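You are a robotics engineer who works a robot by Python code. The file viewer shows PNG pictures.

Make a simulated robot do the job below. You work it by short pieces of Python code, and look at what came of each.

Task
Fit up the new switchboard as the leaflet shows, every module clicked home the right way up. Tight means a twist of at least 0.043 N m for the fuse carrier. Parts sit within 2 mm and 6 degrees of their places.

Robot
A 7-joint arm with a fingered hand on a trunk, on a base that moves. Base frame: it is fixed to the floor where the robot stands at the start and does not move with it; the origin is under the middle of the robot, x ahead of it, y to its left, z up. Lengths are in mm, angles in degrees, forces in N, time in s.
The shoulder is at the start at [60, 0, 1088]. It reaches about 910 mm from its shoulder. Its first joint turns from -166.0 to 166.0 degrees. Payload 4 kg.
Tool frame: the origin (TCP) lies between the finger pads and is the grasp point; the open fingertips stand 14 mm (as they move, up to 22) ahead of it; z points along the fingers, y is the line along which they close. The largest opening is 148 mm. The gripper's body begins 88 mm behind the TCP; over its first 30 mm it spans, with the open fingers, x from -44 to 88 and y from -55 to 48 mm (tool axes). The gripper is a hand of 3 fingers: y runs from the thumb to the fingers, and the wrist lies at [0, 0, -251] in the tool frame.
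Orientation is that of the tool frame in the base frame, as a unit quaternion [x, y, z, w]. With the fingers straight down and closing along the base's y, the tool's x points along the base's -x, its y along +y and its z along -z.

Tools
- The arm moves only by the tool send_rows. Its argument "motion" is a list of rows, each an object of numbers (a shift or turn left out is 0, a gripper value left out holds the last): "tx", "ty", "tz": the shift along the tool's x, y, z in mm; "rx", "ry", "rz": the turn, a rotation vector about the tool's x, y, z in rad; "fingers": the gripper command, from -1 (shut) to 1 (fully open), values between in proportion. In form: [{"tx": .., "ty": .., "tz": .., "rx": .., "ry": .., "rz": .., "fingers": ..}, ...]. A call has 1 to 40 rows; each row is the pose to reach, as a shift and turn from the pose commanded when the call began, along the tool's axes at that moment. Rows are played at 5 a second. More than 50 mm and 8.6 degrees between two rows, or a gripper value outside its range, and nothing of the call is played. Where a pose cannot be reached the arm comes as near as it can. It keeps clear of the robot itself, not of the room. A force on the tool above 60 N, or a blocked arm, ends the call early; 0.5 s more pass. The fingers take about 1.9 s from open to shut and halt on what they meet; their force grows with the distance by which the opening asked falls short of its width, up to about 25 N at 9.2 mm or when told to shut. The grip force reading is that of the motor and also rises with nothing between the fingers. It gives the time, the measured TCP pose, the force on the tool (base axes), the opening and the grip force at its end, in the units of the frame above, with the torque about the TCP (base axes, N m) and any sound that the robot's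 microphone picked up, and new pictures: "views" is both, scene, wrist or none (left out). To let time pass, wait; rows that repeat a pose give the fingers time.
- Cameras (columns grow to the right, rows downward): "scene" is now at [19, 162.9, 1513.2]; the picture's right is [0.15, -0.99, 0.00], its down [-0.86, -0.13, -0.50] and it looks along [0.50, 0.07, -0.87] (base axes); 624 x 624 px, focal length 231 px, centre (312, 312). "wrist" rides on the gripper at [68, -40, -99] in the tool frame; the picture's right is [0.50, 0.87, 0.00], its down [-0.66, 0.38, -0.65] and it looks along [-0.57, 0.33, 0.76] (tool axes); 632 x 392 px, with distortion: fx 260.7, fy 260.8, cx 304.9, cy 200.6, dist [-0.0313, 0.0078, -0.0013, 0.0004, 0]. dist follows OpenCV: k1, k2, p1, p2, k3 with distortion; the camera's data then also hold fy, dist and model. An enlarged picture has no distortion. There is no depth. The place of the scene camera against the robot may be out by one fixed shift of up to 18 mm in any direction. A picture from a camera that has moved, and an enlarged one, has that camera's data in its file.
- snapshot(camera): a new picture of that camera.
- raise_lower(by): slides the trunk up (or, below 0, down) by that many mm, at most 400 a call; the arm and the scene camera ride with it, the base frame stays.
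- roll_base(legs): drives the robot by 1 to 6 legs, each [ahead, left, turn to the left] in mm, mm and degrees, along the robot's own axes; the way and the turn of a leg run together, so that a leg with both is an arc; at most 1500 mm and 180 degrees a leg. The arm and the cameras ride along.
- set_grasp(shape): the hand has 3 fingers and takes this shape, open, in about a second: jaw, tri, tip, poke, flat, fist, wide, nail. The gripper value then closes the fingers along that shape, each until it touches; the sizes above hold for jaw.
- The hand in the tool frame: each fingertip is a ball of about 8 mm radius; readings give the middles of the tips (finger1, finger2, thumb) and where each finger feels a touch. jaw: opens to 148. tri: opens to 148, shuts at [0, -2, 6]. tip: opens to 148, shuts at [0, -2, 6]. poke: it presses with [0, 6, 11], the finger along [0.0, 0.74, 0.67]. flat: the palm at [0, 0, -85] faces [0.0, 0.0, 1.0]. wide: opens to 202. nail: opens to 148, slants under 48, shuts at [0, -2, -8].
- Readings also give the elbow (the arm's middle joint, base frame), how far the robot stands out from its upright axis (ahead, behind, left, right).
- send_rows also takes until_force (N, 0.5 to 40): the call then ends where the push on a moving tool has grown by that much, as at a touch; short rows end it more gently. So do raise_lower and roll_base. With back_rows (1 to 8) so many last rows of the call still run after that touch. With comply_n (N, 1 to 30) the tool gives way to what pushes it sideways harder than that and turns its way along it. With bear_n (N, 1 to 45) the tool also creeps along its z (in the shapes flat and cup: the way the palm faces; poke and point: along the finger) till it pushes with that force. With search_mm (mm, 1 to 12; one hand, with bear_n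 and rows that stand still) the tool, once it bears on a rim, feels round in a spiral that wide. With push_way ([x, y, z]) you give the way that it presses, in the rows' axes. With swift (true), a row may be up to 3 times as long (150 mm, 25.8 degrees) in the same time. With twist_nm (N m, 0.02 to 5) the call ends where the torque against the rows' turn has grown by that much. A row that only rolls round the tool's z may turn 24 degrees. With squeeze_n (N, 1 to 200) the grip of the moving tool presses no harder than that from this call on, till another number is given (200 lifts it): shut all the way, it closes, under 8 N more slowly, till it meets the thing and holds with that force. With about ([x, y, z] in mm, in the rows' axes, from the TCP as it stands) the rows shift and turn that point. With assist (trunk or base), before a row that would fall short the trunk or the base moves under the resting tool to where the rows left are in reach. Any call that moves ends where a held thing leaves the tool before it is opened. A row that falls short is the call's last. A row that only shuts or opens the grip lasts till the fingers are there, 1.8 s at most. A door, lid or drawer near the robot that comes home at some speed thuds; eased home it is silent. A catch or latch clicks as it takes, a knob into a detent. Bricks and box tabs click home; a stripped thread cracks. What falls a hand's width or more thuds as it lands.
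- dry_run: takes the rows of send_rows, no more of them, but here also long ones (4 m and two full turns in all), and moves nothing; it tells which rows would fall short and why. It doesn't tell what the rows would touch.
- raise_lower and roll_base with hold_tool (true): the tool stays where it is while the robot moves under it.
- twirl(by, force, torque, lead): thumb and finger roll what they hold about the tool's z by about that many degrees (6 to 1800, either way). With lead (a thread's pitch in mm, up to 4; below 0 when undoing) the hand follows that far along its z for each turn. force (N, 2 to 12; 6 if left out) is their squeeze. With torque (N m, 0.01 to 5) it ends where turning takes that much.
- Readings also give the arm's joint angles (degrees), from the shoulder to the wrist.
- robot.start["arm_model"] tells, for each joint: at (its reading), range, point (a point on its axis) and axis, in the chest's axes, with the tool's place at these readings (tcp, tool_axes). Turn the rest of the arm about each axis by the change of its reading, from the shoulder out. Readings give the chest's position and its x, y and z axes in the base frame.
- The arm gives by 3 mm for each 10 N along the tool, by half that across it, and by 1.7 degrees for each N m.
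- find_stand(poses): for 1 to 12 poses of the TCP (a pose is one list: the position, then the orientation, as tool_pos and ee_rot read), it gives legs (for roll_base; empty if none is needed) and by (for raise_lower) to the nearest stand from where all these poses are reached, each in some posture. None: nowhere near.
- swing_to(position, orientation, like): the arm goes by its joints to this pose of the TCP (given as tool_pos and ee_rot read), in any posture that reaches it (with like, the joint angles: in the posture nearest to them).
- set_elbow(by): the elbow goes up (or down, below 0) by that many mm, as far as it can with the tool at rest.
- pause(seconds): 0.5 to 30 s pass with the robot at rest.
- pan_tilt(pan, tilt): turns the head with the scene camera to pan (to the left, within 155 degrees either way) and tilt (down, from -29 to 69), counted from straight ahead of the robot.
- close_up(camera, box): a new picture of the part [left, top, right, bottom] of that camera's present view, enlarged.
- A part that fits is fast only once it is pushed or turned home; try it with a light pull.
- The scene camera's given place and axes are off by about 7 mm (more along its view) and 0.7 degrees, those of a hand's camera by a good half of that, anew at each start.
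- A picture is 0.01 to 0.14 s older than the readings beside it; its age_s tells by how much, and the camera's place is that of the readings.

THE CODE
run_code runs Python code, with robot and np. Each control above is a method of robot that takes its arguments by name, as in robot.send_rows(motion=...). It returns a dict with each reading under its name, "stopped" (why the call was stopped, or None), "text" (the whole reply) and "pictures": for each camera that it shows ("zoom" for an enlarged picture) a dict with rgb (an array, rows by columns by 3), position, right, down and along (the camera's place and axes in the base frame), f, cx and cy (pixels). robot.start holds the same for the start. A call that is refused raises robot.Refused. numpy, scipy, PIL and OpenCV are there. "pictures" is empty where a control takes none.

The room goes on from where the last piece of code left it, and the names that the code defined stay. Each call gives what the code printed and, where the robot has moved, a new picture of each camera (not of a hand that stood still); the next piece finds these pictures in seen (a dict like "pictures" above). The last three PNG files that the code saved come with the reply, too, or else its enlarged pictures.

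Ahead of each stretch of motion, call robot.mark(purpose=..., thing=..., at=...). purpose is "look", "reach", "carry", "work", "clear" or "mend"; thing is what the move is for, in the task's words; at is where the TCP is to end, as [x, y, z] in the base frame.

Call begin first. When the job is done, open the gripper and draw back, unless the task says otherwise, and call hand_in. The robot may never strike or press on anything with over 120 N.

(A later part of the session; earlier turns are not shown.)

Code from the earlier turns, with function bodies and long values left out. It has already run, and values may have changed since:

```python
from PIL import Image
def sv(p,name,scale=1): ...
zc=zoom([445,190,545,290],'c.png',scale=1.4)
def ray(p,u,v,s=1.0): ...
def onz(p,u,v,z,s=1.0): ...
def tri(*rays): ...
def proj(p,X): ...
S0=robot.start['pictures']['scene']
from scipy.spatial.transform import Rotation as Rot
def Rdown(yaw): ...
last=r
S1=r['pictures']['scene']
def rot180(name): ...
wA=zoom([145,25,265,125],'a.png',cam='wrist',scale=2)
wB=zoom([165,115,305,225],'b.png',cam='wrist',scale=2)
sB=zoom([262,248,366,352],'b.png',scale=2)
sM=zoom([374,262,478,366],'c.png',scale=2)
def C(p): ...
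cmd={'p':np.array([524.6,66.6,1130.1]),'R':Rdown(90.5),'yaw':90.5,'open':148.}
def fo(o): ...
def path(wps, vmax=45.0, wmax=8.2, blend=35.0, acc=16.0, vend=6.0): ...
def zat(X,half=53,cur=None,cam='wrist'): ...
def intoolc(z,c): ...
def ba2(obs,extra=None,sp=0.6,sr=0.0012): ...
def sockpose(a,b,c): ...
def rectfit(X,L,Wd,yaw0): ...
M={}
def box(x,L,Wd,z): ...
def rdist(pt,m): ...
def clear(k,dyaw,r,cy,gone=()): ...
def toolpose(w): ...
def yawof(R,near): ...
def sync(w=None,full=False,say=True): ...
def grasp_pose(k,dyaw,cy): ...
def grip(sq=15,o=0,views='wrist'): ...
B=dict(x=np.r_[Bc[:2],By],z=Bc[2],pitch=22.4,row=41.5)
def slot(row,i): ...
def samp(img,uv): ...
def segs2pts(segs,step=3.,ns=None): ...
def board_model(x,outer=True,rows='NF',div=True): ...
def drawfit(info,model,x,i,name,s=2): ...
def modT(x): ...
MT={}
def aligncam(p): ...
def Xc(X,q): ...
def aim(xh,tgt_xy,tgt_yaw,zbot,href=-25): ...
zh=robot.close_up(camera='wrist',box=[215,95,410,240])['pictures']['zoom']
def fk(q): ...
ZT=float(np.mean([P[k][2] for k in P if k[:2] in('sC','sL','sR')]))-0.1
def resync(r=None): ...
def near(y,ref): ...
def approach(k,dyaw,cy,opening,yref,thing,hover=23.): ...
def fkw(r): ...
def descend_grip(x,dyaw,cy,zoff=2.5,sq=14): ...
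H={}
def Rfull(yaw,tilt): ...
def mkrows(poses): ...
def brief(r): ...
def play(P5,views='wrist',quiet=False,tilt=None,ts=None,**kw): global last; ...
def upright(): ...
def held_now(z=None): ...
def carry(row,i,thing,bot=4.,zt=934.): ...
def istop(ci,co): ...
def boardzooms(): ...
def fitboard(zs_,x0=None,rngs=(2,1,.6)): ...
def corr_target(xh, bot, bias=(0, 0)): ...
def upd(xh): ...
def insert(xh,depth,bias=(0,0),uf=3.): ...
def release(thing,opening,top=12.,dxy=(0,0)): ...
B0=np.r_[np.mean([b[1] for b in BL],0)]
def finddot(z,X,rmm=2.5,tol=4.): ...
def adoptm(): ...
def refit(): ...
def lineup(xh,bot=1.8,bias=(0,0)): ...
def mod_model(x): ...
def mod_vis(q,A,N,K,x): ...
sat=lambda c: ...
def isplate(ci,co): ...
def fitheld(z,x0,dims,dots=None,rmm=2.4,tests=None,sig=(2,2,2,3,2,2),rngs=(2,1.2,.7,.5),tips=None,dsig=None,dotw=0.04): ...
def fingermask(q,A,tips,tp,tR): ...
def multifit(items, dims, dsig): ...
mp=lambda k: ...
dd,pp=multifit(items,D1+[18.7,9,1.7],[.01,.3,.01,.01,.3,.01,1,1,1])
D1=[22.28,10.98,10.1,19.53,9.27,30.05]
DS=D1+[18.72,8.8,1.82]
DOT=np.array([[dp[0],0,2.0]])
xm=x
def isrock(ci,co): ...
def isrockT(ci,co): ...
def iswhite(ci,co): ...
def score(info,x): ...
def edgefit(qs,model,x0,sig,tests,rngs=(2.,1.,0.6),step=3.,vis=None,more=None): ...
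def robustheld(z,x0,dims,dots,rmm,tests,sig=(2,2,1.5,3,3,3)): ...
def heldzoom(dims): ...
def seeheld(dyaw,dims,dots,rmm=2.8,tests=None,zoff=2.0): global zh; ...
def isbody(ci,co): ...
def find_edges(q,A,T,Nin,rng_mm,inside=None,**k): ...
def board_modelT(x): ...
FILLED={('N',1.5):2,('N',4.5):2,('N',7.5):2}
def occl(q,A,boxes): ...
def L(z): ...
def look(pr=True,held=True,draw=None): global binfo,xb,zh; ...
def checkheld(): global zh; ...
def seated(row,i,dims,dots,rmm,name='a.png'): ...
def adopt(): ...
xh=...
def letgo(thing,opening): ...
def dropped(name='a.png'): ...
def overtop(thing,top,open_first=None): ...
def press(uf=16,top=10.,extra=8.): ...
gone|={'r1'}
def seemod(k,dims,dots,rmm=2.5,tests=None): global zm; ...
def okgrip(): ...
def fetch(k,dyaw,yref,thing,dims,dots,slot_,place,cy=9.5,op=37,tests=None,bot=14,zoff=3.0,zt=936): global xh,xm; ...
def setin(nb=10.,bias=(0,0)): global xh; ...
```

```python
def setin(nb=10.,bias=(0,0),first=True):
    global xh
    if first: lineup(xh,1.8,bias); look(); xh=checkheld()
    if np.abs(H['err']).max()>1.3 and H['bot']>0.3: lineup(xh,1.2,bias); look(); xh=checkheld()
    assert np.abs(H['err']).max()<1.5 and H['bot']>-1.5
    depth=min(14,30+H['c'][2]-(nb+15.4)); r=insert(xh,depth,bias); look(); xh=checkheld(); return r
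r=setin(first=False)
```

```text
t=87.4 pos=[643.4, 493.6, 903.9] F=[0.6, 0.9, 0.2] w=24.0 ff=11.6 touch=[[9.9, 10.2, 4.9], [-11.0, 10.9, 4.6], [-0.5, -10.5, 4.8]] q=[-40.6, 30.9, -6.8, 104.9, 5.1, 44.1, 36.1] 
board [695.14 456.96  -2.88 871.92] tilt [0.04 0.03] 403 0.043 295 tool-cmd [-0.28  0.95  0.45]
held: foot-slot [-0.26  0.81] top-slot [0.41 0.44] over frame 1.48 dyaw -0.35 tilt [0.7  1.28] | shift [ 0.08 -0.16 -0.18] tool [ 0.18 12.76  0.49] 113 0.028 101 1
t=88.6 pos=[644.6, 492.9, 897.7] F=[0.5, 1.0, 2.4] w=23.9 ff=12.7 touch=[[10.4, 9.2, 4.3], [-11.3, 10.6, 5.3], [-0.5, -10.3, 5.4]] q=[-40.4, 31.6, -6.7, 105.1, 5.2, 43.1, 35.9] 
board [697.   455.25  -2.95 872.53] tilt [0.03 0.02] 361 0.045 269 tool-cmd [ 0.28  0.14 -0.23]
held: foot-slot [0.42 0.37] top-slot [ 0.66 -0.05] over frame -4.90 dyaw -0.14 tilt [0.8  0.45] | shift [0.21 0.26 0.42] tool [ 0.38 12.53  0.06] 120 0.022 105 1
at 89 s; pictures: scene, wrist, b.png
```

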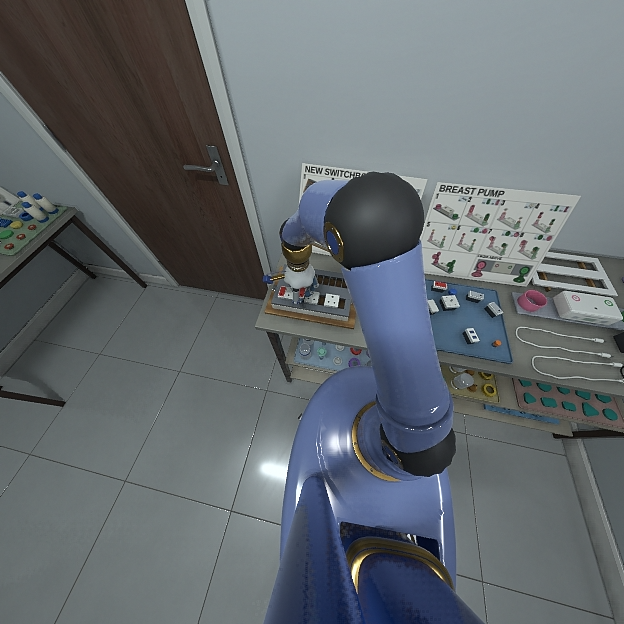

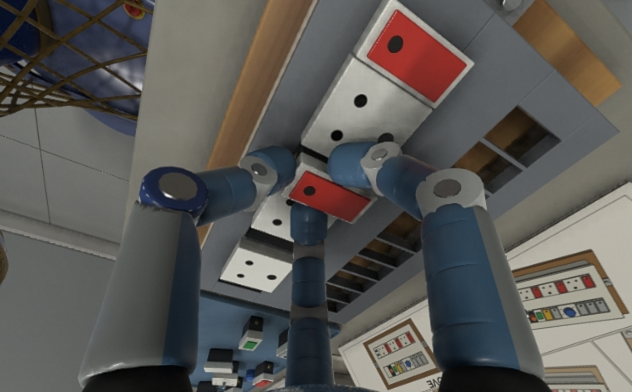

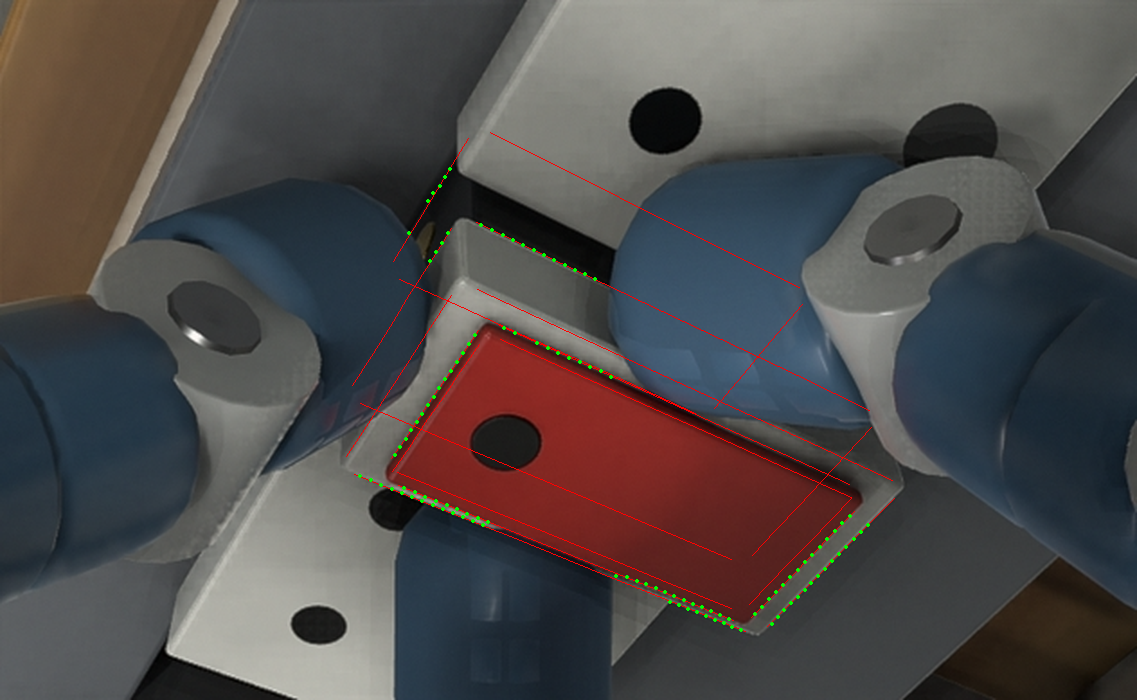

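```python
def home(thing,proud=1.9,op=33,w=1):
    top=H['bot']+30+proud
    overtop(thing,top,op)
    r=press(top=10+proud/2,extra=9)
    tp,tR=look(held=False); print('tool over frame %.2f'%(tp[2]-B['z']),'SNAP' if 'snap' in r['text'] else 'NO SNAP'); adopt(); sv(zh,'a.png',1.3)
    FILLED[H['slot']]=w
    return 'snap' in r['text']
ok=home('red switch module')
```

```text
t=92.1 pos=[656.2, 490.9, 914.7] F=[-0.6, -0.9, -0.3] w=0.0 ff=12.3 touch=None q=[-39.3, 31.1, -6.8, 101.9, 5.1, 47.4, 34.9] 
t=94.2 pos=[657.5, 491.2, 898.4] F=[-0.1, 0.0, 1.4] w=0.0 ff=12.2 touch=None q=[-39.1, 33.0, -6.5, 102.5, 5.3, 44.9, 34.7] ['heard: snap', "stopped in row 8: the force on the tool changed by as much as was asked; the commanded pose now lies on the row's line, as far along as the tool got"]
board [696.38 456.66  -2.98 872.34] tilt [-0.01  0.18] 287 0.047 216 tool-cmd [-0.36  0.63 -0.77]
tool over frame 25.59 SNAP
at 94 s; pictures: scene, wrist, a.png
```

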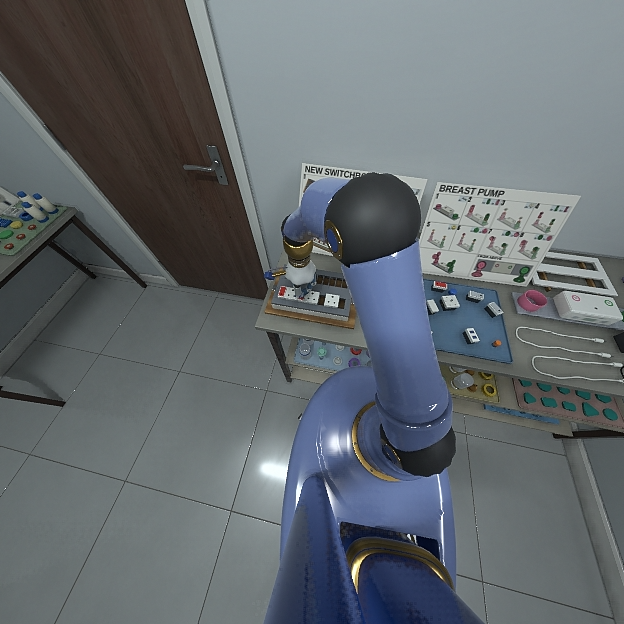

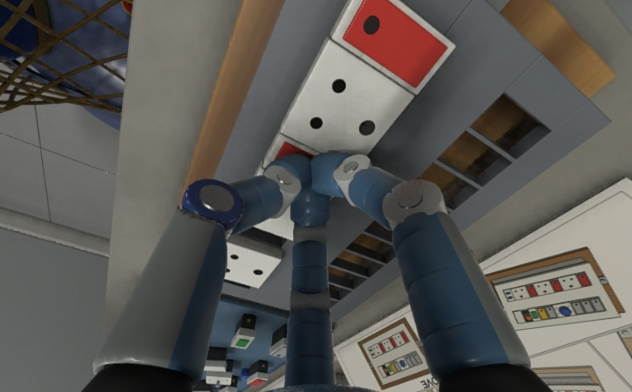

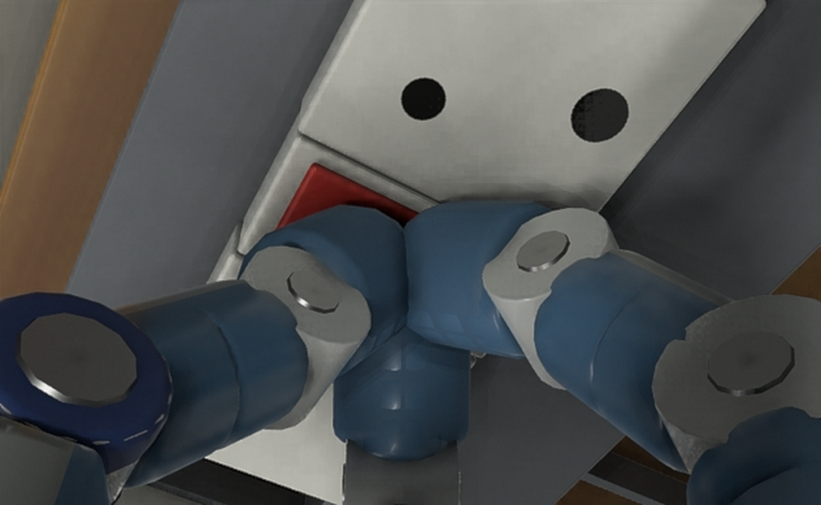

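```python
fetch('r3',0,-96,'red switch module',DS,DOT,('N',6),0,cy=11,zoff=3.3)
r=setin()
```

```text
t=97.5 pos=[786.6, 29.1, 884.5] F=[0.2, -0.2, 0.4] w=37.1 ff=0.1 touch=None q=[3.8, 49.3, -28.5, 80.2, 25.6, 56.9, 59.1] 
r3 seen [788.85  19.1  858.15 -96.46] map [787.09  18.81 -96.57] 174 0.025 148 1 tool-cmd [-1.04  1.12  1.78]
t=100.1 pos=[792.1, 28.6, 860.7] F=[-0.6, -0.1, -0.6] w=21.9 ff=12.1 touch=[[11.2, 9.4, 4.8], [-11.1, 9.6, 5.9], [-0.5, -10.3, 4.9]] q=[4.5, 52.1, -27.5, 79.6, 26.5, 54.8, 58.7] 
   move err (fk) [ 0.14  0.21 -1.25]
held: in tool [ 0.58 11.58  0.89] yaw rel 0.02 tilt [ 0.45 -1.77] 138 0.037 108 1
t=103.6 pos=[642.2, 424.7, 916.3] F=[1.0, -0.2, -0.1] w=21.2 ff=11.7 touch=[[10.2, 10.6, 4.9], [-11.4, 9.2, 5.9], [0.4, -9.0, 5.9]] q=[-35.0, 25.1, -7.6, 112.3, 2.2, 43.4, 29.9] 
board [696.81 456.42  -3.06 871.58] tilt [0.05 0.14] 355 0.053 236 tool-cmd [ 0.36 -0.65  0.22]
held: foot-slot [ 1.2  -1.81] top-slot [ 1.88 -0.97] over frame 13.46 dyaw -0.33 tilt [-1.62  1.31] | shift [ 0.94 -1.3  -0.72] tool [ 0.27 13.11  1.66] 119 0.033 101 1
t=105.1 pos=[639.2, 425.0, 901.9] F=[0.0, -0.1, 0.4] w=21.0 ff=12.3 touch=[[10.9, 9.9, 5.1], [-10.7, 10.7, 6.1], [0.2, -8.4, 5.2]] q=[-35.2, 26.3, -7.3, 113.4, 2.3, 40.8, 30.0] 
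board [695.72 455.44  -2.95 872.7 ] tilt [-0.07  0.09] 312 0.06 197 tool-cmd [-0.61 -0.63 -1.8 ]
held: foot-slot [-0.47 -0.17] top-slot [0.2 0.4] over frame 0.14 dyaw 0.50 tilt [-1.08  1.28] | shift [0.07 0.53 0.09] tool [ 0.56 13.29  1.56] 118 0.033 98 1
t=106.2 pos=[640.8, 426.5, 897.2] F=[0.6, 0.1, 1.1] w=22.3 ff=12.2 touch=[[11.1, 10.0, 4.3], [-11.4, 9.7, 5.7], [0.2, -10.6, 4.8]] q=[-35.2, 27.1, -7.4, 113.2, 2.4, 40.2, 30.4] 
board [695.95 456.54  -3.01 871.38] tilt [-0.05  0.  ] 326 0.059 210 tool-cmd [0.47 0.39 0.8 ]
held: foot-slot [-0.25  0.49] top-slot [0.66 1.39] over frame -4.71 dyaw 0.40 tilt [-1.72  1.74] | shift [-0.61  0.19  0.66] tool [ 1.03 12.87  0.89] 122 0.034 100 1
at 106 s; pictures: scene, wrist, a.png, b.png
```

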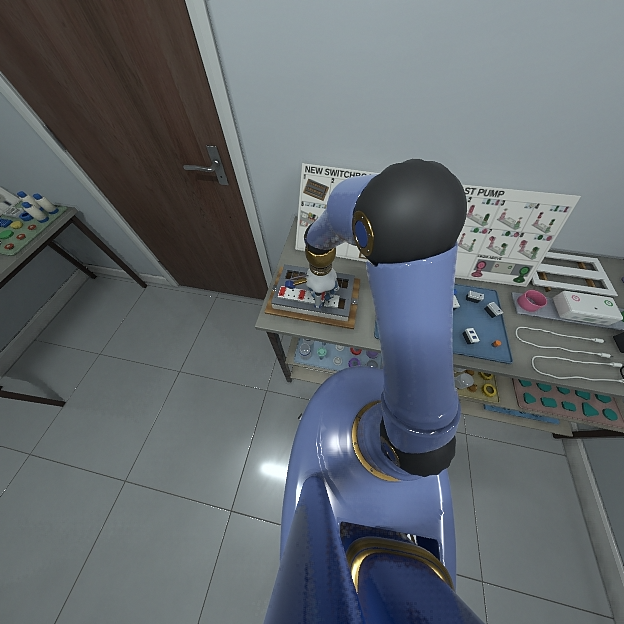

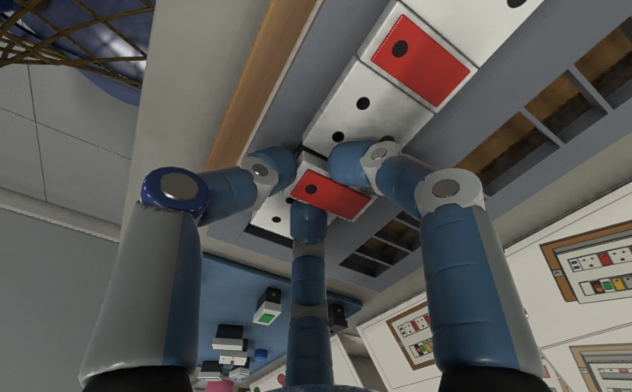

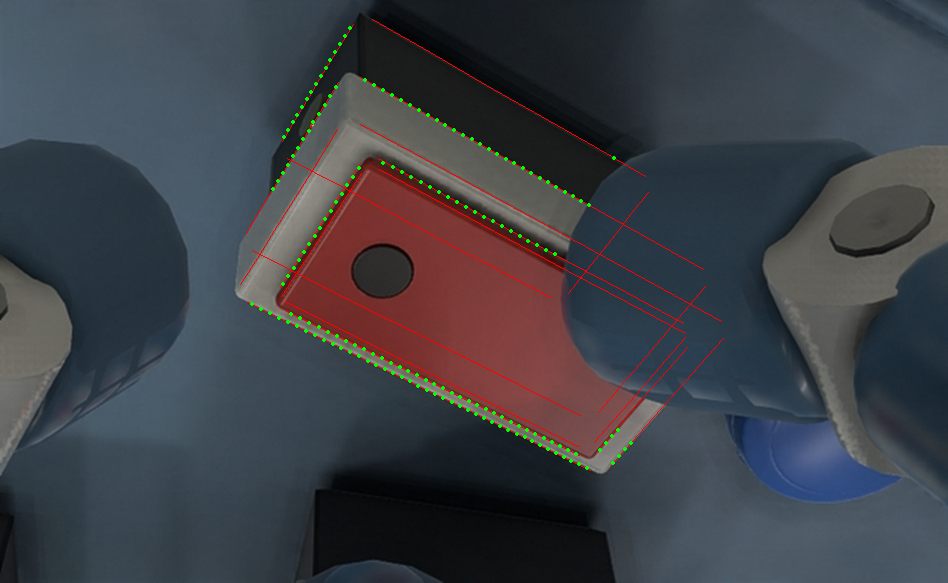

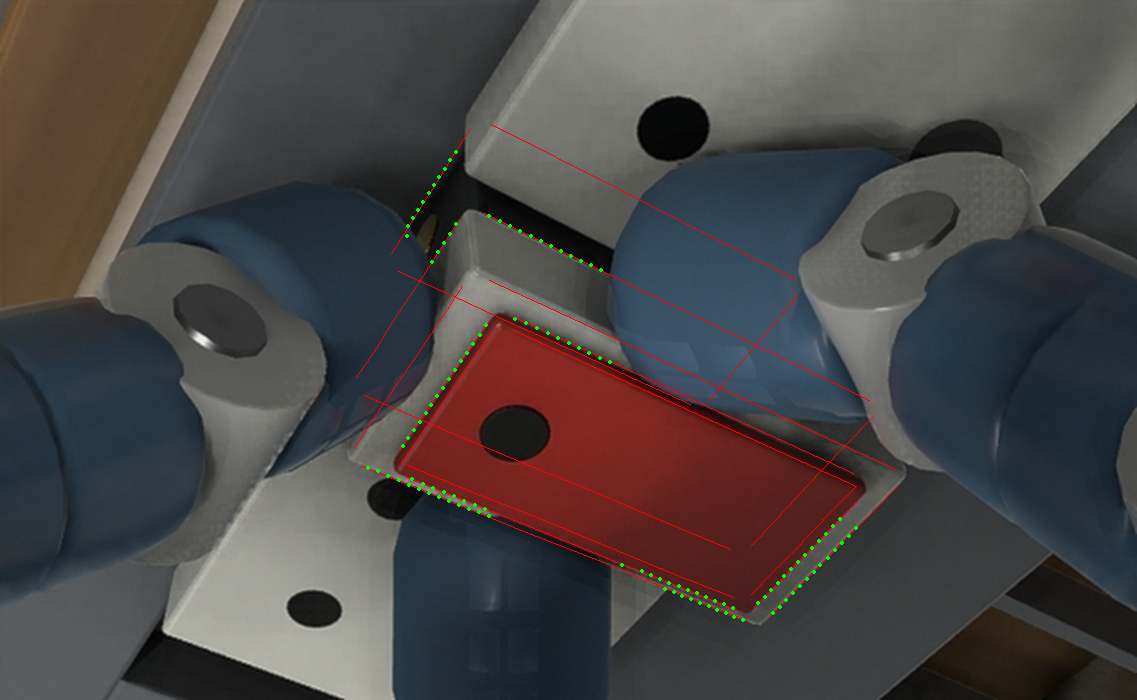

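```python
r=letgo('red switch module',32)
h=dropped()
```

```text
t=107.5 pos=[640.9, 426.4, 896.9] F=[0.2, -0.6, -0.5] w=32.2 ff=0.1 touch=None q=[-35.2, 27.1, -7.4, 113.3, 2.4, 40.1, 30.3] 
board [695.88 456.4   -2.9  871.25] tilt [0.03 0.  ] 334 0.055 210 tool-cmd [ 0.09  0.22 -0.18]
let go: off [ 2.26  1.39 24.97] dyaw 0.02 tilt [-1.37  4.44] 199 160
at 108 s; pictures: scene, wrist, a.png
```

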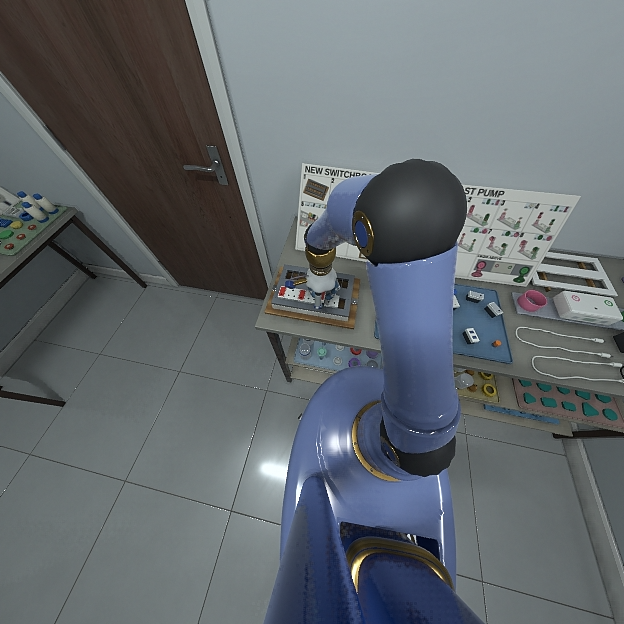

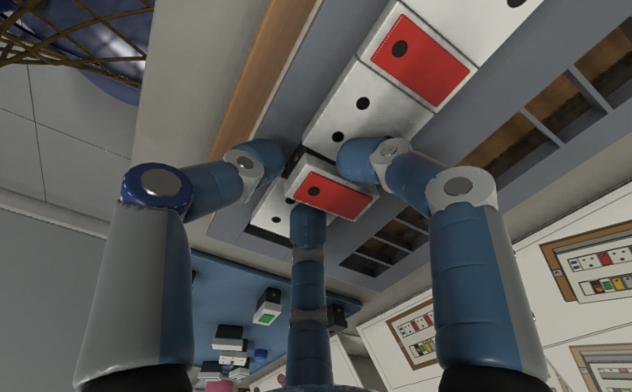

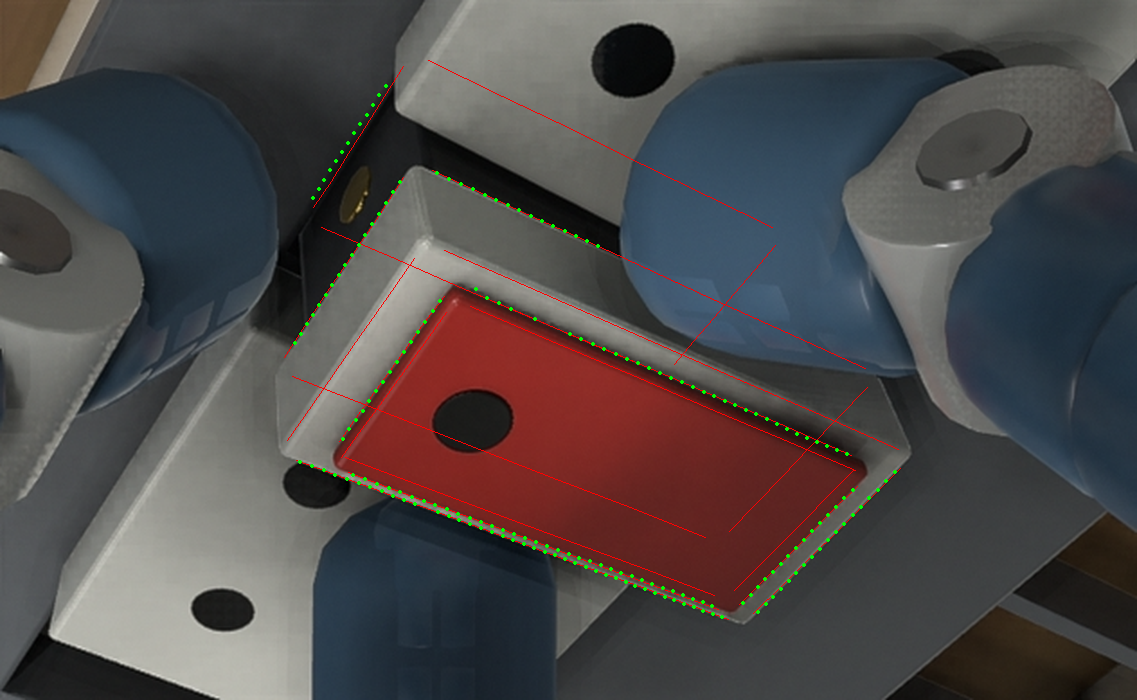

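```python
def overtop(thing,top,open_first=None,off=(0,0)):
    adopt(); p=cmd['p'].copy(); y=cmd['yaw']; o=open_first or cmd['open']; xy=slot(*H['slot'])-Rdown(y)[:2,1]*1.0+np.array(off)
    zc=max(B0[3]+top+14.5+3,p[2]+5); robot.mark(purpose='work',thing=thing,at=[*xy,B0[3]+25])
    P5=([[*p,y,o]] if open_first else [])+[[*p[:2],p[2]+(zc-p[2])*.35,y,o],[*p[:2],p[2]+(zc-p[2])*.8,y,o],[*((p[:2]+xy)/2),zc,y,o-4],[*xy,zc,y,o/2],[*xy,zc,y,0]]
    return play(P5,tilt=(0,0),ts=([0] if open_first else [])+[0,.3,.7,1,1])
def press(uf=16,top=10.,extra=8.,off=(0,0),ztouch=None):
    p=cmd['p'].copy(); y=cmd['yaw']; zc=B0[3]+top+13.8; P5=[]
    if ztouch is not None:
        P5=[[*p[:2],ztouch-.5,y,0],[*(p[:2]-np.array(off)*.5),ztouch-2.2,y,0],[*(p[:2]-np.array(off)),ztouch-4,y,0]]; p=np.array(P5[-1][:3])
    n=max(1,int(np.ceil((p[2]-zc-2)/4.5)))
    zs_=list(np.linspace(p[2],zc+2,n+1)[1:])+list(np.arange(zc-0.5,zc-extra-.1,-2.5))
    r=play(P5+[[*p[:2],z_,y,0] for z_ in zs_],until_force=uf)
    if r['stopped']: resync()
    return r
def fin(r,w=1):
    tp,tR=look(held=False); print('tool over frame %.2f'%(tp[2]-B['z']),'SNAP' if 'snap' in r['text'] else 'NO SNAP'); adopt(); sv(zh,'a.png',1.3)
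    if 'snap' in r['text']: FILLED[H['slot']]=w
    return 'snap' in r['text']
off=(2.0,1.2)
r=overtop('red switch module',27.5,None,off)
r=press(top=11,extra=9,off=off,ztouch=B0[3]+26.9+13.8); ok=fin(r)
```

```text
t=110.0 pos=[654.4, 425.5, 916.8] F=[0.2, 0.7, -0.8] w=0.0 ff=12.6 touch=None q=[-32.7, 26.1, -6.6, 110.5, 4.1, 43.5, 27.3] 
t=112.5 pos=[653.4, 424.3, 897.4] F=[0.9, 0.2, 1.9] w=0.0 ff=12.1 touch=None q=[-32.3, 28.0, -6.3, 111.6, 4.4, 40.6, 27.0] ['heard: snap', "stopped in row 10: the force on the tool changed by as much as was asked; the commanded pose now lies on the row's line, as far along as the tool got"]
board [696.91 457.11  -2.92 871.52] tilt [-0.09 -0.05] 312 0.043 225 tool-cmd [-0.44  0.43  0.45]
tool over frame 26.19 SNAP
at 112 s; pictures: scene, wrist, a.png
```

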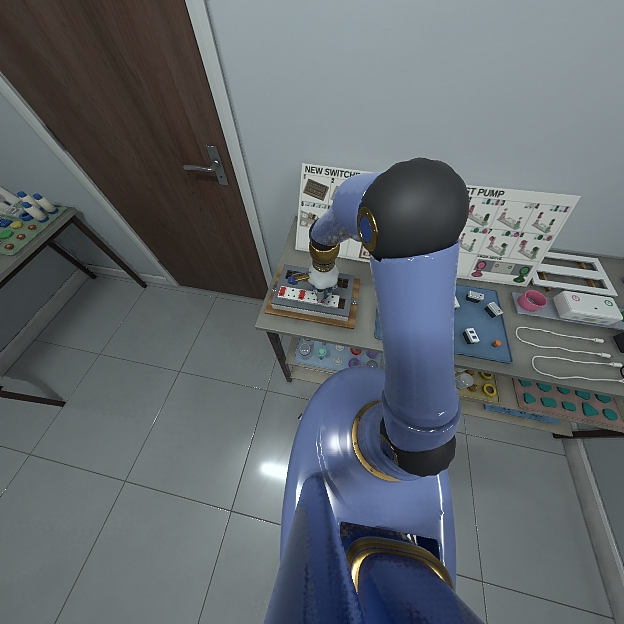

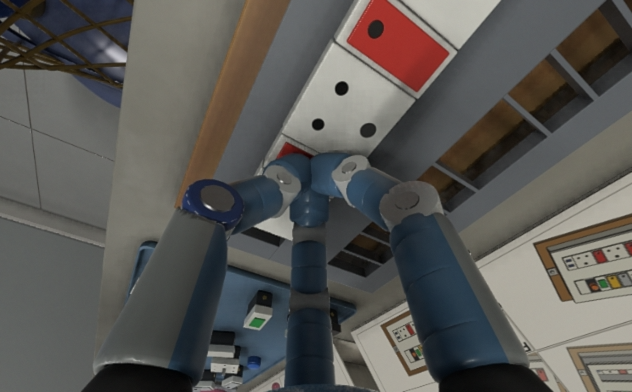

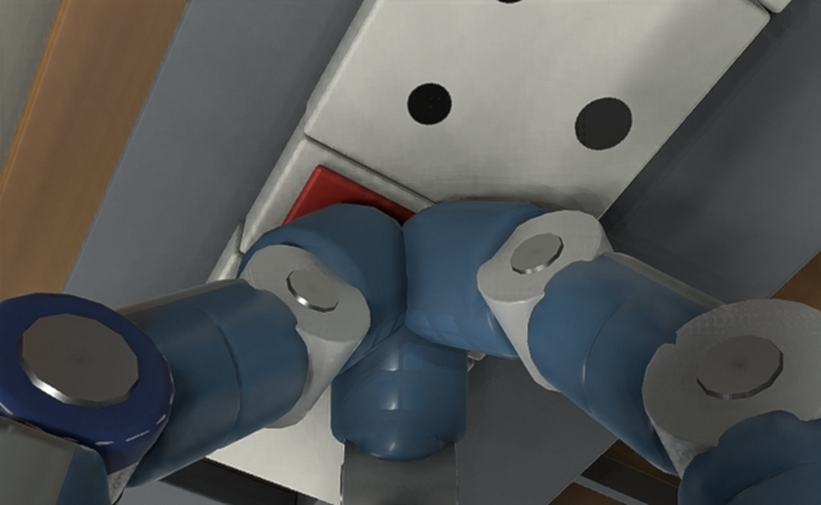

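```python
def rectify(z,x,zt,hl=26,hw=15,s=12):
    a=np.radians(x[2]); u=np.array([np.cos(a),np.sin(a),0]); v=np.array([-u[1],u[0],0]); ii,jj=np.mgrid[hl:-hl:-1/s,hw:-hw:-1/s]
    X=np.array([x[0],x[1],zt])+ii[...,None]*u+jj[...,None]*v; uv=proj(C(z),X.reshape(-1,3)).reshape(*ii.shape,2)
    return samp(z['rgb'],uv)
ims=[rectify(wA,M['usb']['x'],ZT),rectify(sM,M['green']['x'],ZT),rectify(wB,M['green']['x'],ZT),rectify(sM,M['fuse']['x'],ZT),rectify(wB,M['blank']['x'],ZT)]
Image.fromarray(np.hstack(ims)).save('a.png')
cur=robot.snapshot(camera='wrist')['pictures']['wrist']
zl=robot.close_up(camera='wrist',box=[380,305,470,385])['pictures']['zoom']; sv(zl,'b.png',2); rot180('b.png')
zl=robot.close_up(camera='wrist',box=[530,205,632,315])['pictures']['zoom']; sv(zl,'c.png',2); rot180('c.png')
```

```text
at 112 s; pictures: a.png, b.png, c.png
```

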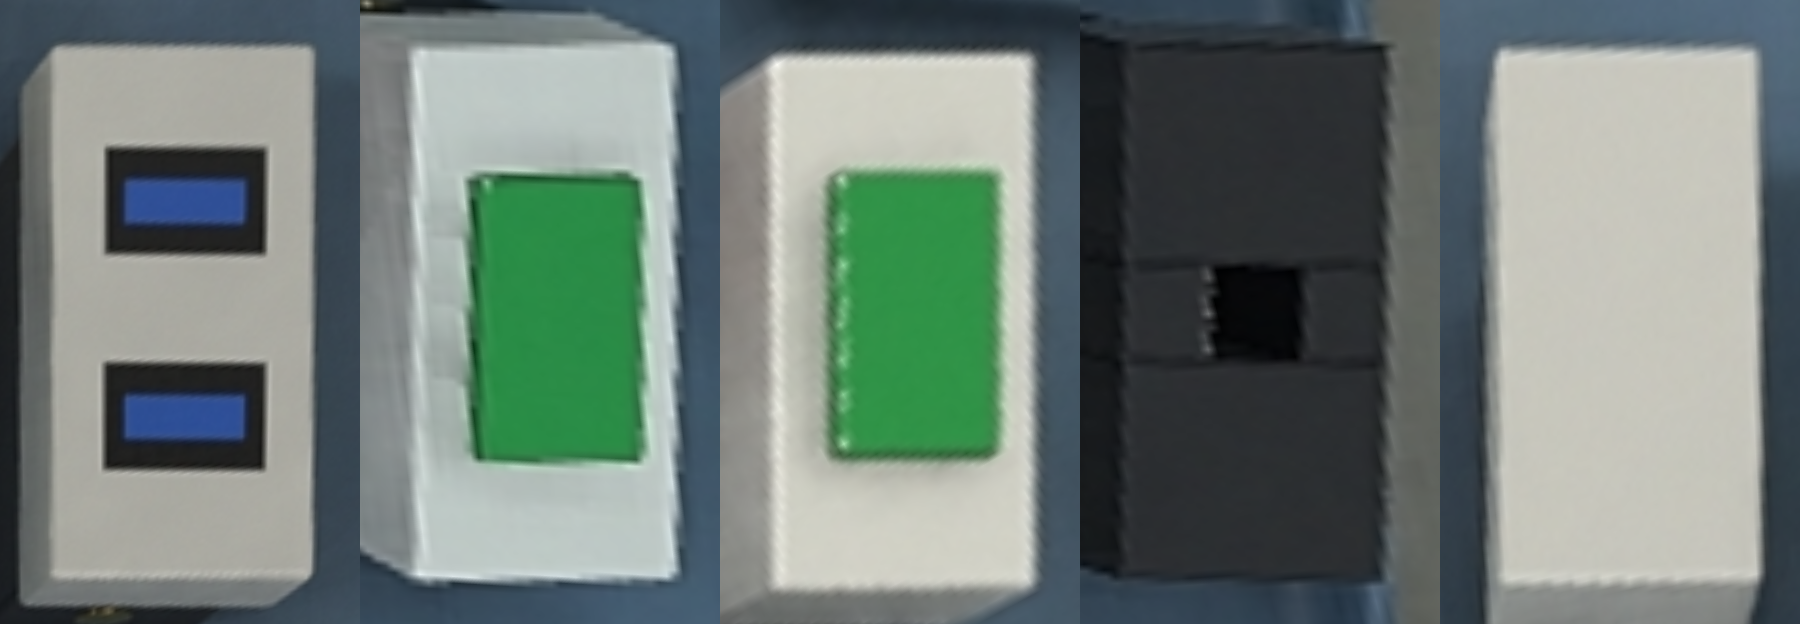

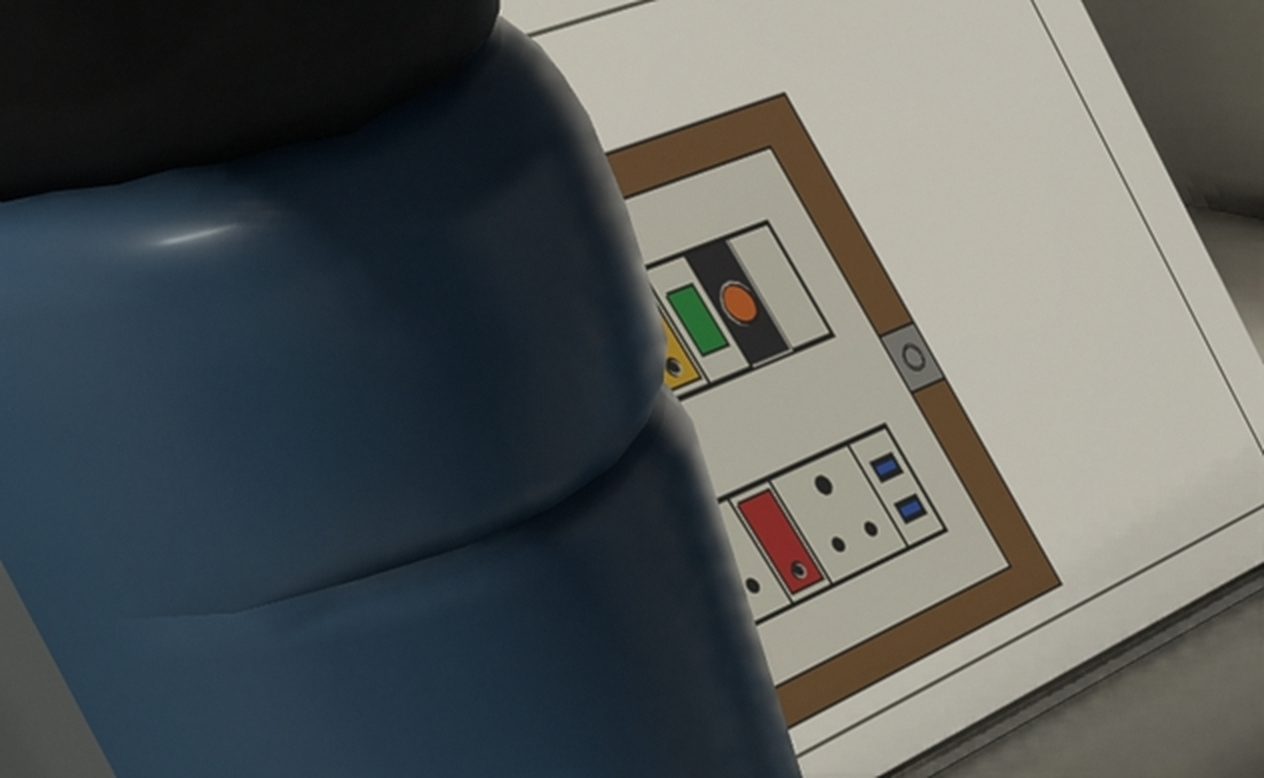

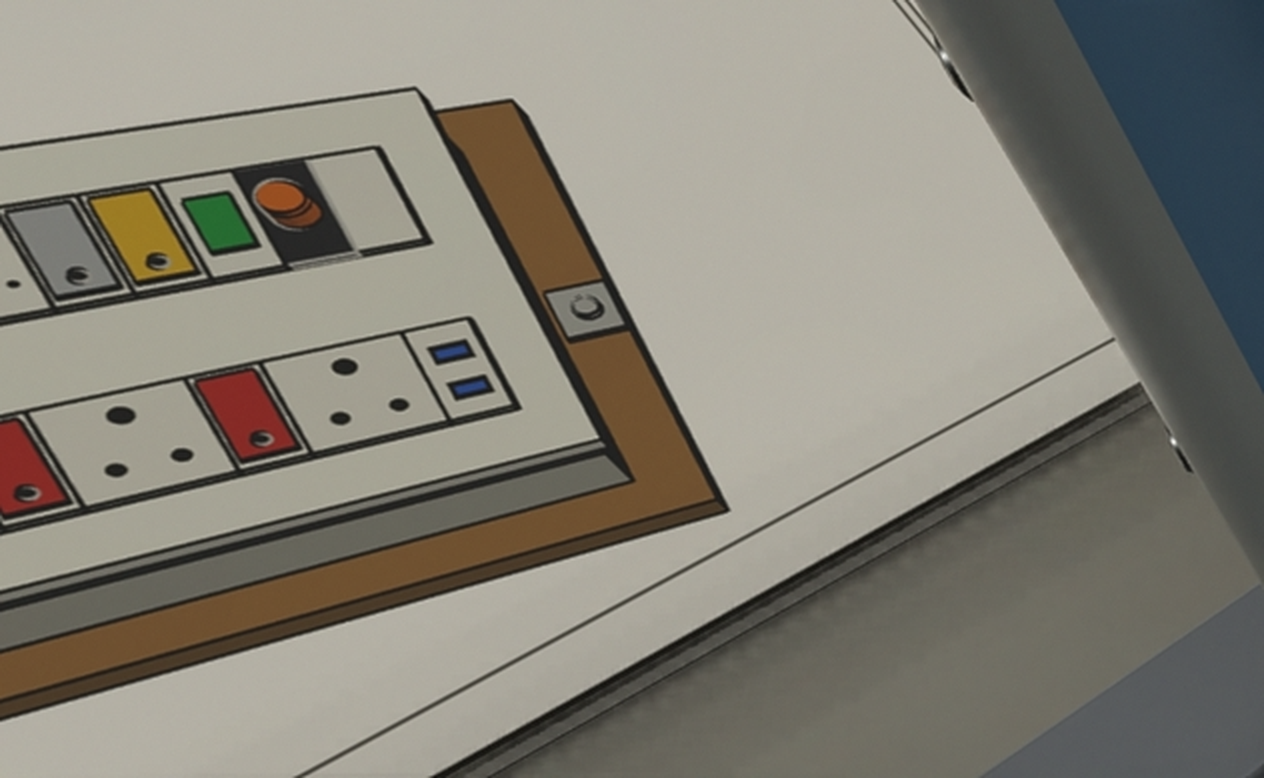

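```python
DEC=[]
_mm2=mod_model; _mv2=mod_vis
def mod_model(x):
    S=_mm2(x)
    if DEC:
        c,R=modT(x); W=lambda *p:c+R@np.array(p,float)
        for cx,a,b in DEC:
            for sg in (1,-1):
                S.append((W(cx+sg*a,-b+.8,.1),W(cx+sg*a,b-.8,.1),-sg*R[:,0],'dk')); S.append((W(cx-a+.8,sg*b,.1),W(cx+a-.8,sg*b,.1),-sg*R[:,1],'dk'))
    return S
def mod_vis(q,A,N,K,x): return _mv2(q,A,N,K,x)|(K=='dk')
MT['dk']=lambda ci,co: ci.max()<co.min()-20 and sat(co)<0.25
DEC=[(9,4.4,6.65),(-9,4.4,6.65)]
fetch('usb',0,15,'USB module',D1,None,('N',9),0,cy=10.5,zoff=3.3)
```

```text
t=115.6 pos=[595.4, -61.3, 881.7] F=[-0.3, 0.2, -0.1] w=35.7 ff=0.0 touch=None q=[33.0, 30.7, -11.4, 111.2, 9.1, 39.1, -65.0] 
usb seen [603.15 -59.02 857.87  15.14] map [603.81 -57.92  15.35] 196 0.071 108 0 tool-cmd [-0.76 -1.79 -2.04]
t=117.9 pos=[594.1, -60.3, 862.3] F=[-0.4, 0.0, 0.4] w=21.5 ff=12.4 touch=[[10.6, 9.0, 6.1], [-11.5, 9.4, 5.4], [0.0, -11.1, 5.2]] q=[33.4, 33.0, -10.9, 111.9, 9.9, 36.1, -65.0] 
   move err (fk) [-1.27  0.12  0.34]
held: in tool [-0.33 11.38  2.62] yaw rel 0.22 tilt [2.7  1.39] 151 0.061 99 0
t=121.0 pos=[636.4, 359.1, 919.9] F=[-0.7, 0.3, -0.2] w=21.2 ff=11.9 touch=[[10.3, 9.6, 6.2], [-11.9, 9.9, 5.3], [0.2, -9.9, 4.0]] q=[-25.7, 20.5, -4.9, 119.0, -2.0, 41.3, 26.2] 
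board [696.63 456.16  -2.89 871.98] tilt [0.1  0.15] 204 0.037 167 tool-cmd [-1.27  0.23  1.95]
held: foot-slot [-0.41 -1.22] top-slot [0.19 0.2 ] over frame 15.62 dyaw 0.00 tilt [-2.71  1.16] | shift [ 0.76 -1.37 -0.36] tool [-0.29 12.83  3.04] 119 0.049 81 0
at 121 s; pictures: scene, wrist, a.png, b.png
```

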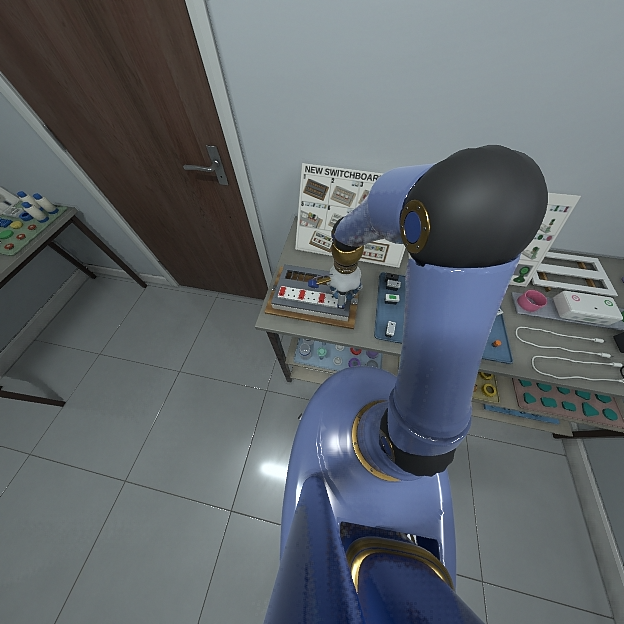

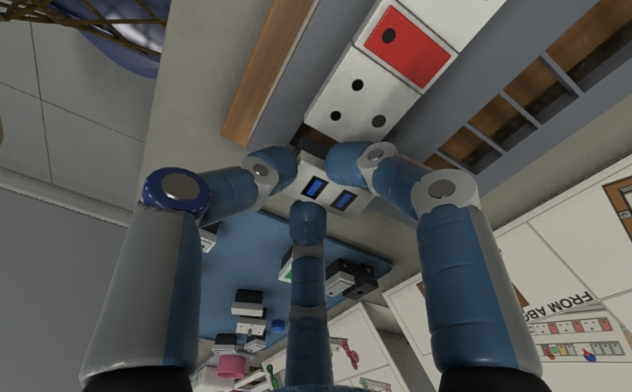

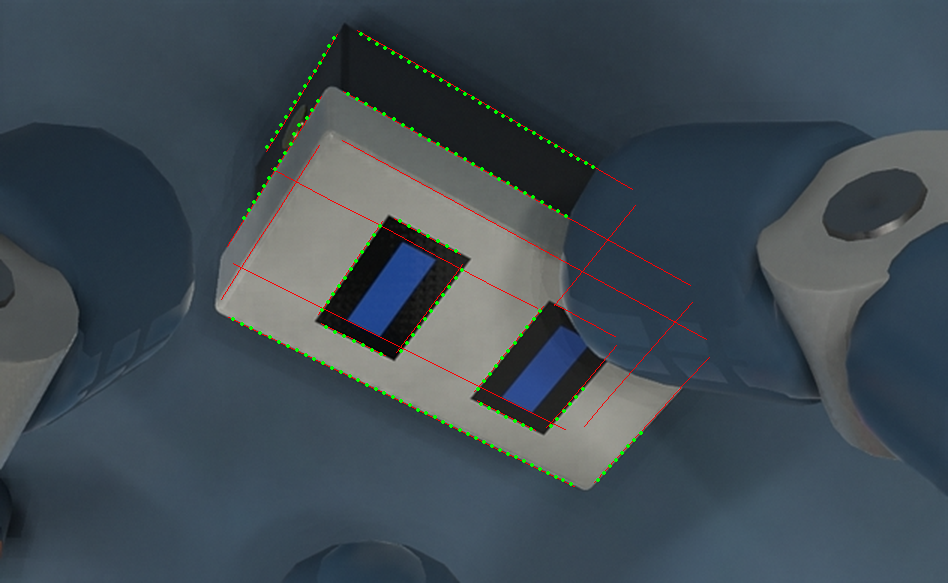

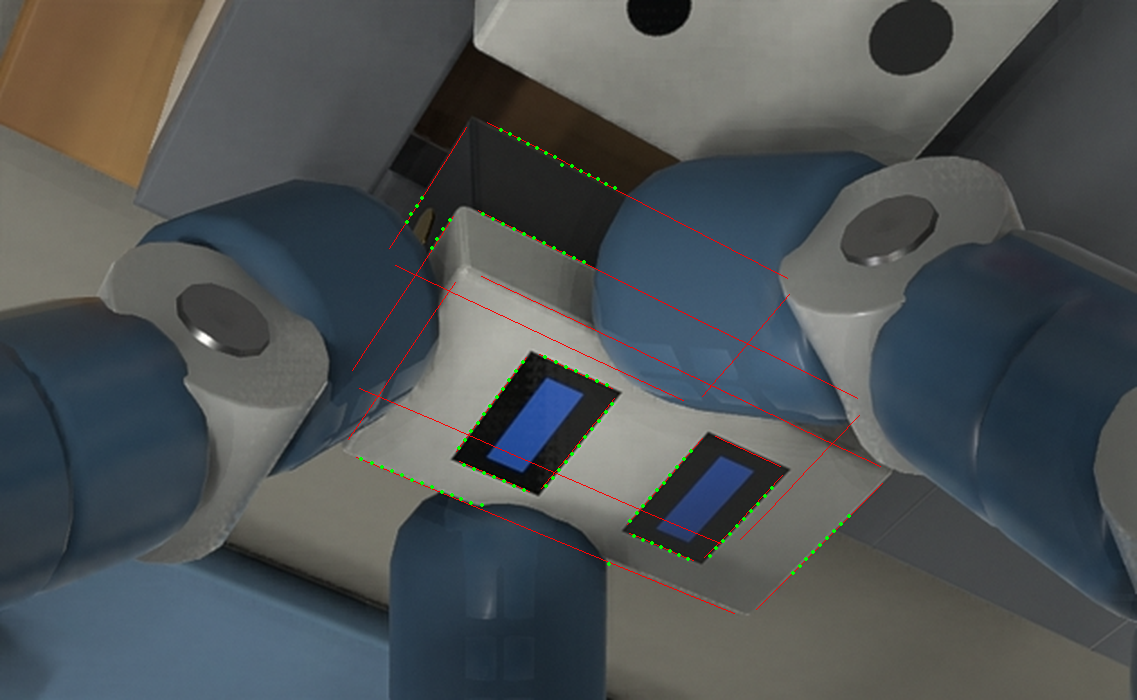

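```python
def lineup(xh,bot=1.8,bias=(0,0),fix=True):
    upd(xh); adopt(); p=cmd['p'].copy(); tp,tR=toolpose(zh); tl=cmd['tilt'].copy()
    if fix and np.hypot(*xh[4:6])>0.9: tl=upright()
    dR=Rfull(cmd['yaw'],tl)@cmd['R'].T; Rm=dR@tR@H['R']; dy=near(B['x'][2]-np.degrees(np.arctan2(Rm[1,0],Rm[0,0])),0)
    dR=Rot.from_euler('z',dy,degrees=True).as_matrix()@dR; a=np.radians(B['x'][2])
    s=slot(*H['slot'])+bias[0]*np.array([np.cos(a),np.sin(a)])+bias[1]*np.array([-np.sin(a),np.cos(a)])
    t=np.r_[s,B['z']+bot+3]-dR@tR@(H['c']+H['R']@[0,0,-27]); y=cmd['yaw']+dy; dz=p[2]-t[2]
    if dz<4: P5=[[*((t[:2]*2+p[:2])/3),p[2]-dz*.2,y,0],[*t,y,0]]; ts=[.66,1]
    else:
        P5=[[*((t[:2]*2+p[:2])/3),p[2]-.5,y,0],[*t[:2],p[2]-2,y,0]]+[[*t[:2],z_,y,0] for z_ in np.linspace(p[2]-2,t[2],int(dz/5)+2)[1:]]; ts=[.66]+[1]*(len(P5)-1)
    return play(P5,tilt=tl,ts=ts)
_carry=carry
def carry(row,i,thing,bot=4.,zt=934.):
    s=slot(row,i); Rm=Rdown(0)@H['R']; rel=np.degrees(np.arctan2(Rm[1,0],Rm[0,0]))
    yaw=near(B0[2]-rel,H['place']); off=Rdown(yaw)@(H['c']+[0,1.3,30])
    t=np.r_[s,B0[3]+bot]-off; p=cmd['p'].copy(); y0=cmd['yaw']; H['slot']=(row,i)
    robot.mark(purpose='carry',thing=thing,at=[*t[:2],B0[3]+25])
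    e=(t-p)[:2]; e/=np.linalg.norm(e)
    P5=path([[*p[:2],p[2]+38,y0,0],[*(p[:2]+e*30),zt,y0+(yaw-y0)*.08,0],[*t[:2],zt,yaw,0],[*t,yaw,0]],blend=28)
    return play(P5,tilt=(0,0))
r=setin(bias=(0,-0.15))
```

```text
t=122.3 pos=[637.6, 359.2, 905.6] F=[-0.3, -0.7, -0.4] w=20.9 ff=12.0 touch=[[10.3, 8.5, 5.6], [-11.9, 10.1, 5.6], [0.2, -8.4, 5.2]] q=[-23.8, 21.1, -3.9, 121.3, 0.3, 36.1, 23.6] 
board [695.71 456.77  -2.97 872.36] tilt [0.13 0.13] 183 0.034 151 tool-cmd [ 1.2   1.16 -0.11]
held: foot-slot [1.01 0.93] top-slot [1.49 1.24] over frame 1.72 dyaw -0.31 tilt [-0.61  0.92] | shift [-0.2  -0.02  0.03] tool [-0.13 13.21  3.03] 107 0.051 71 0
t=124.1 pos=[635.9, 359.0, 898.7] F=[-1.1, -0.1, 0.5] w=20.6 ff=11.9 touch=[[9.5, 9.2, 6.1], [-12.1, 10.2, 6.0], [0.4, -8.6, 4.8]] q=[-23.6, 21.9, -3.8, 121.8, 0.3, 34.7, 23.1] ["stopped in row 5: the force on the tool changed by as much as was asked; the commanded pose now lies on the row's line, as far along as the tool got"]
board [695.79 455.91  -2.94 872.47] tilt [0.22 0.15] 169 0.041 130 tool-cmd [ 1.13  0.65 -0.39]
held: foot-slot [0.23 0.21] top-slot [0.3  0.34] over frame -5.56 dyaw -0.04 tilt [-0.25  0.13] | shift [0.18 0.16 0.19] tool [-0.17 13.02  2.83] 126 0.048 84 0
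at 124 s; pictures: scene, wrist, b.png
```

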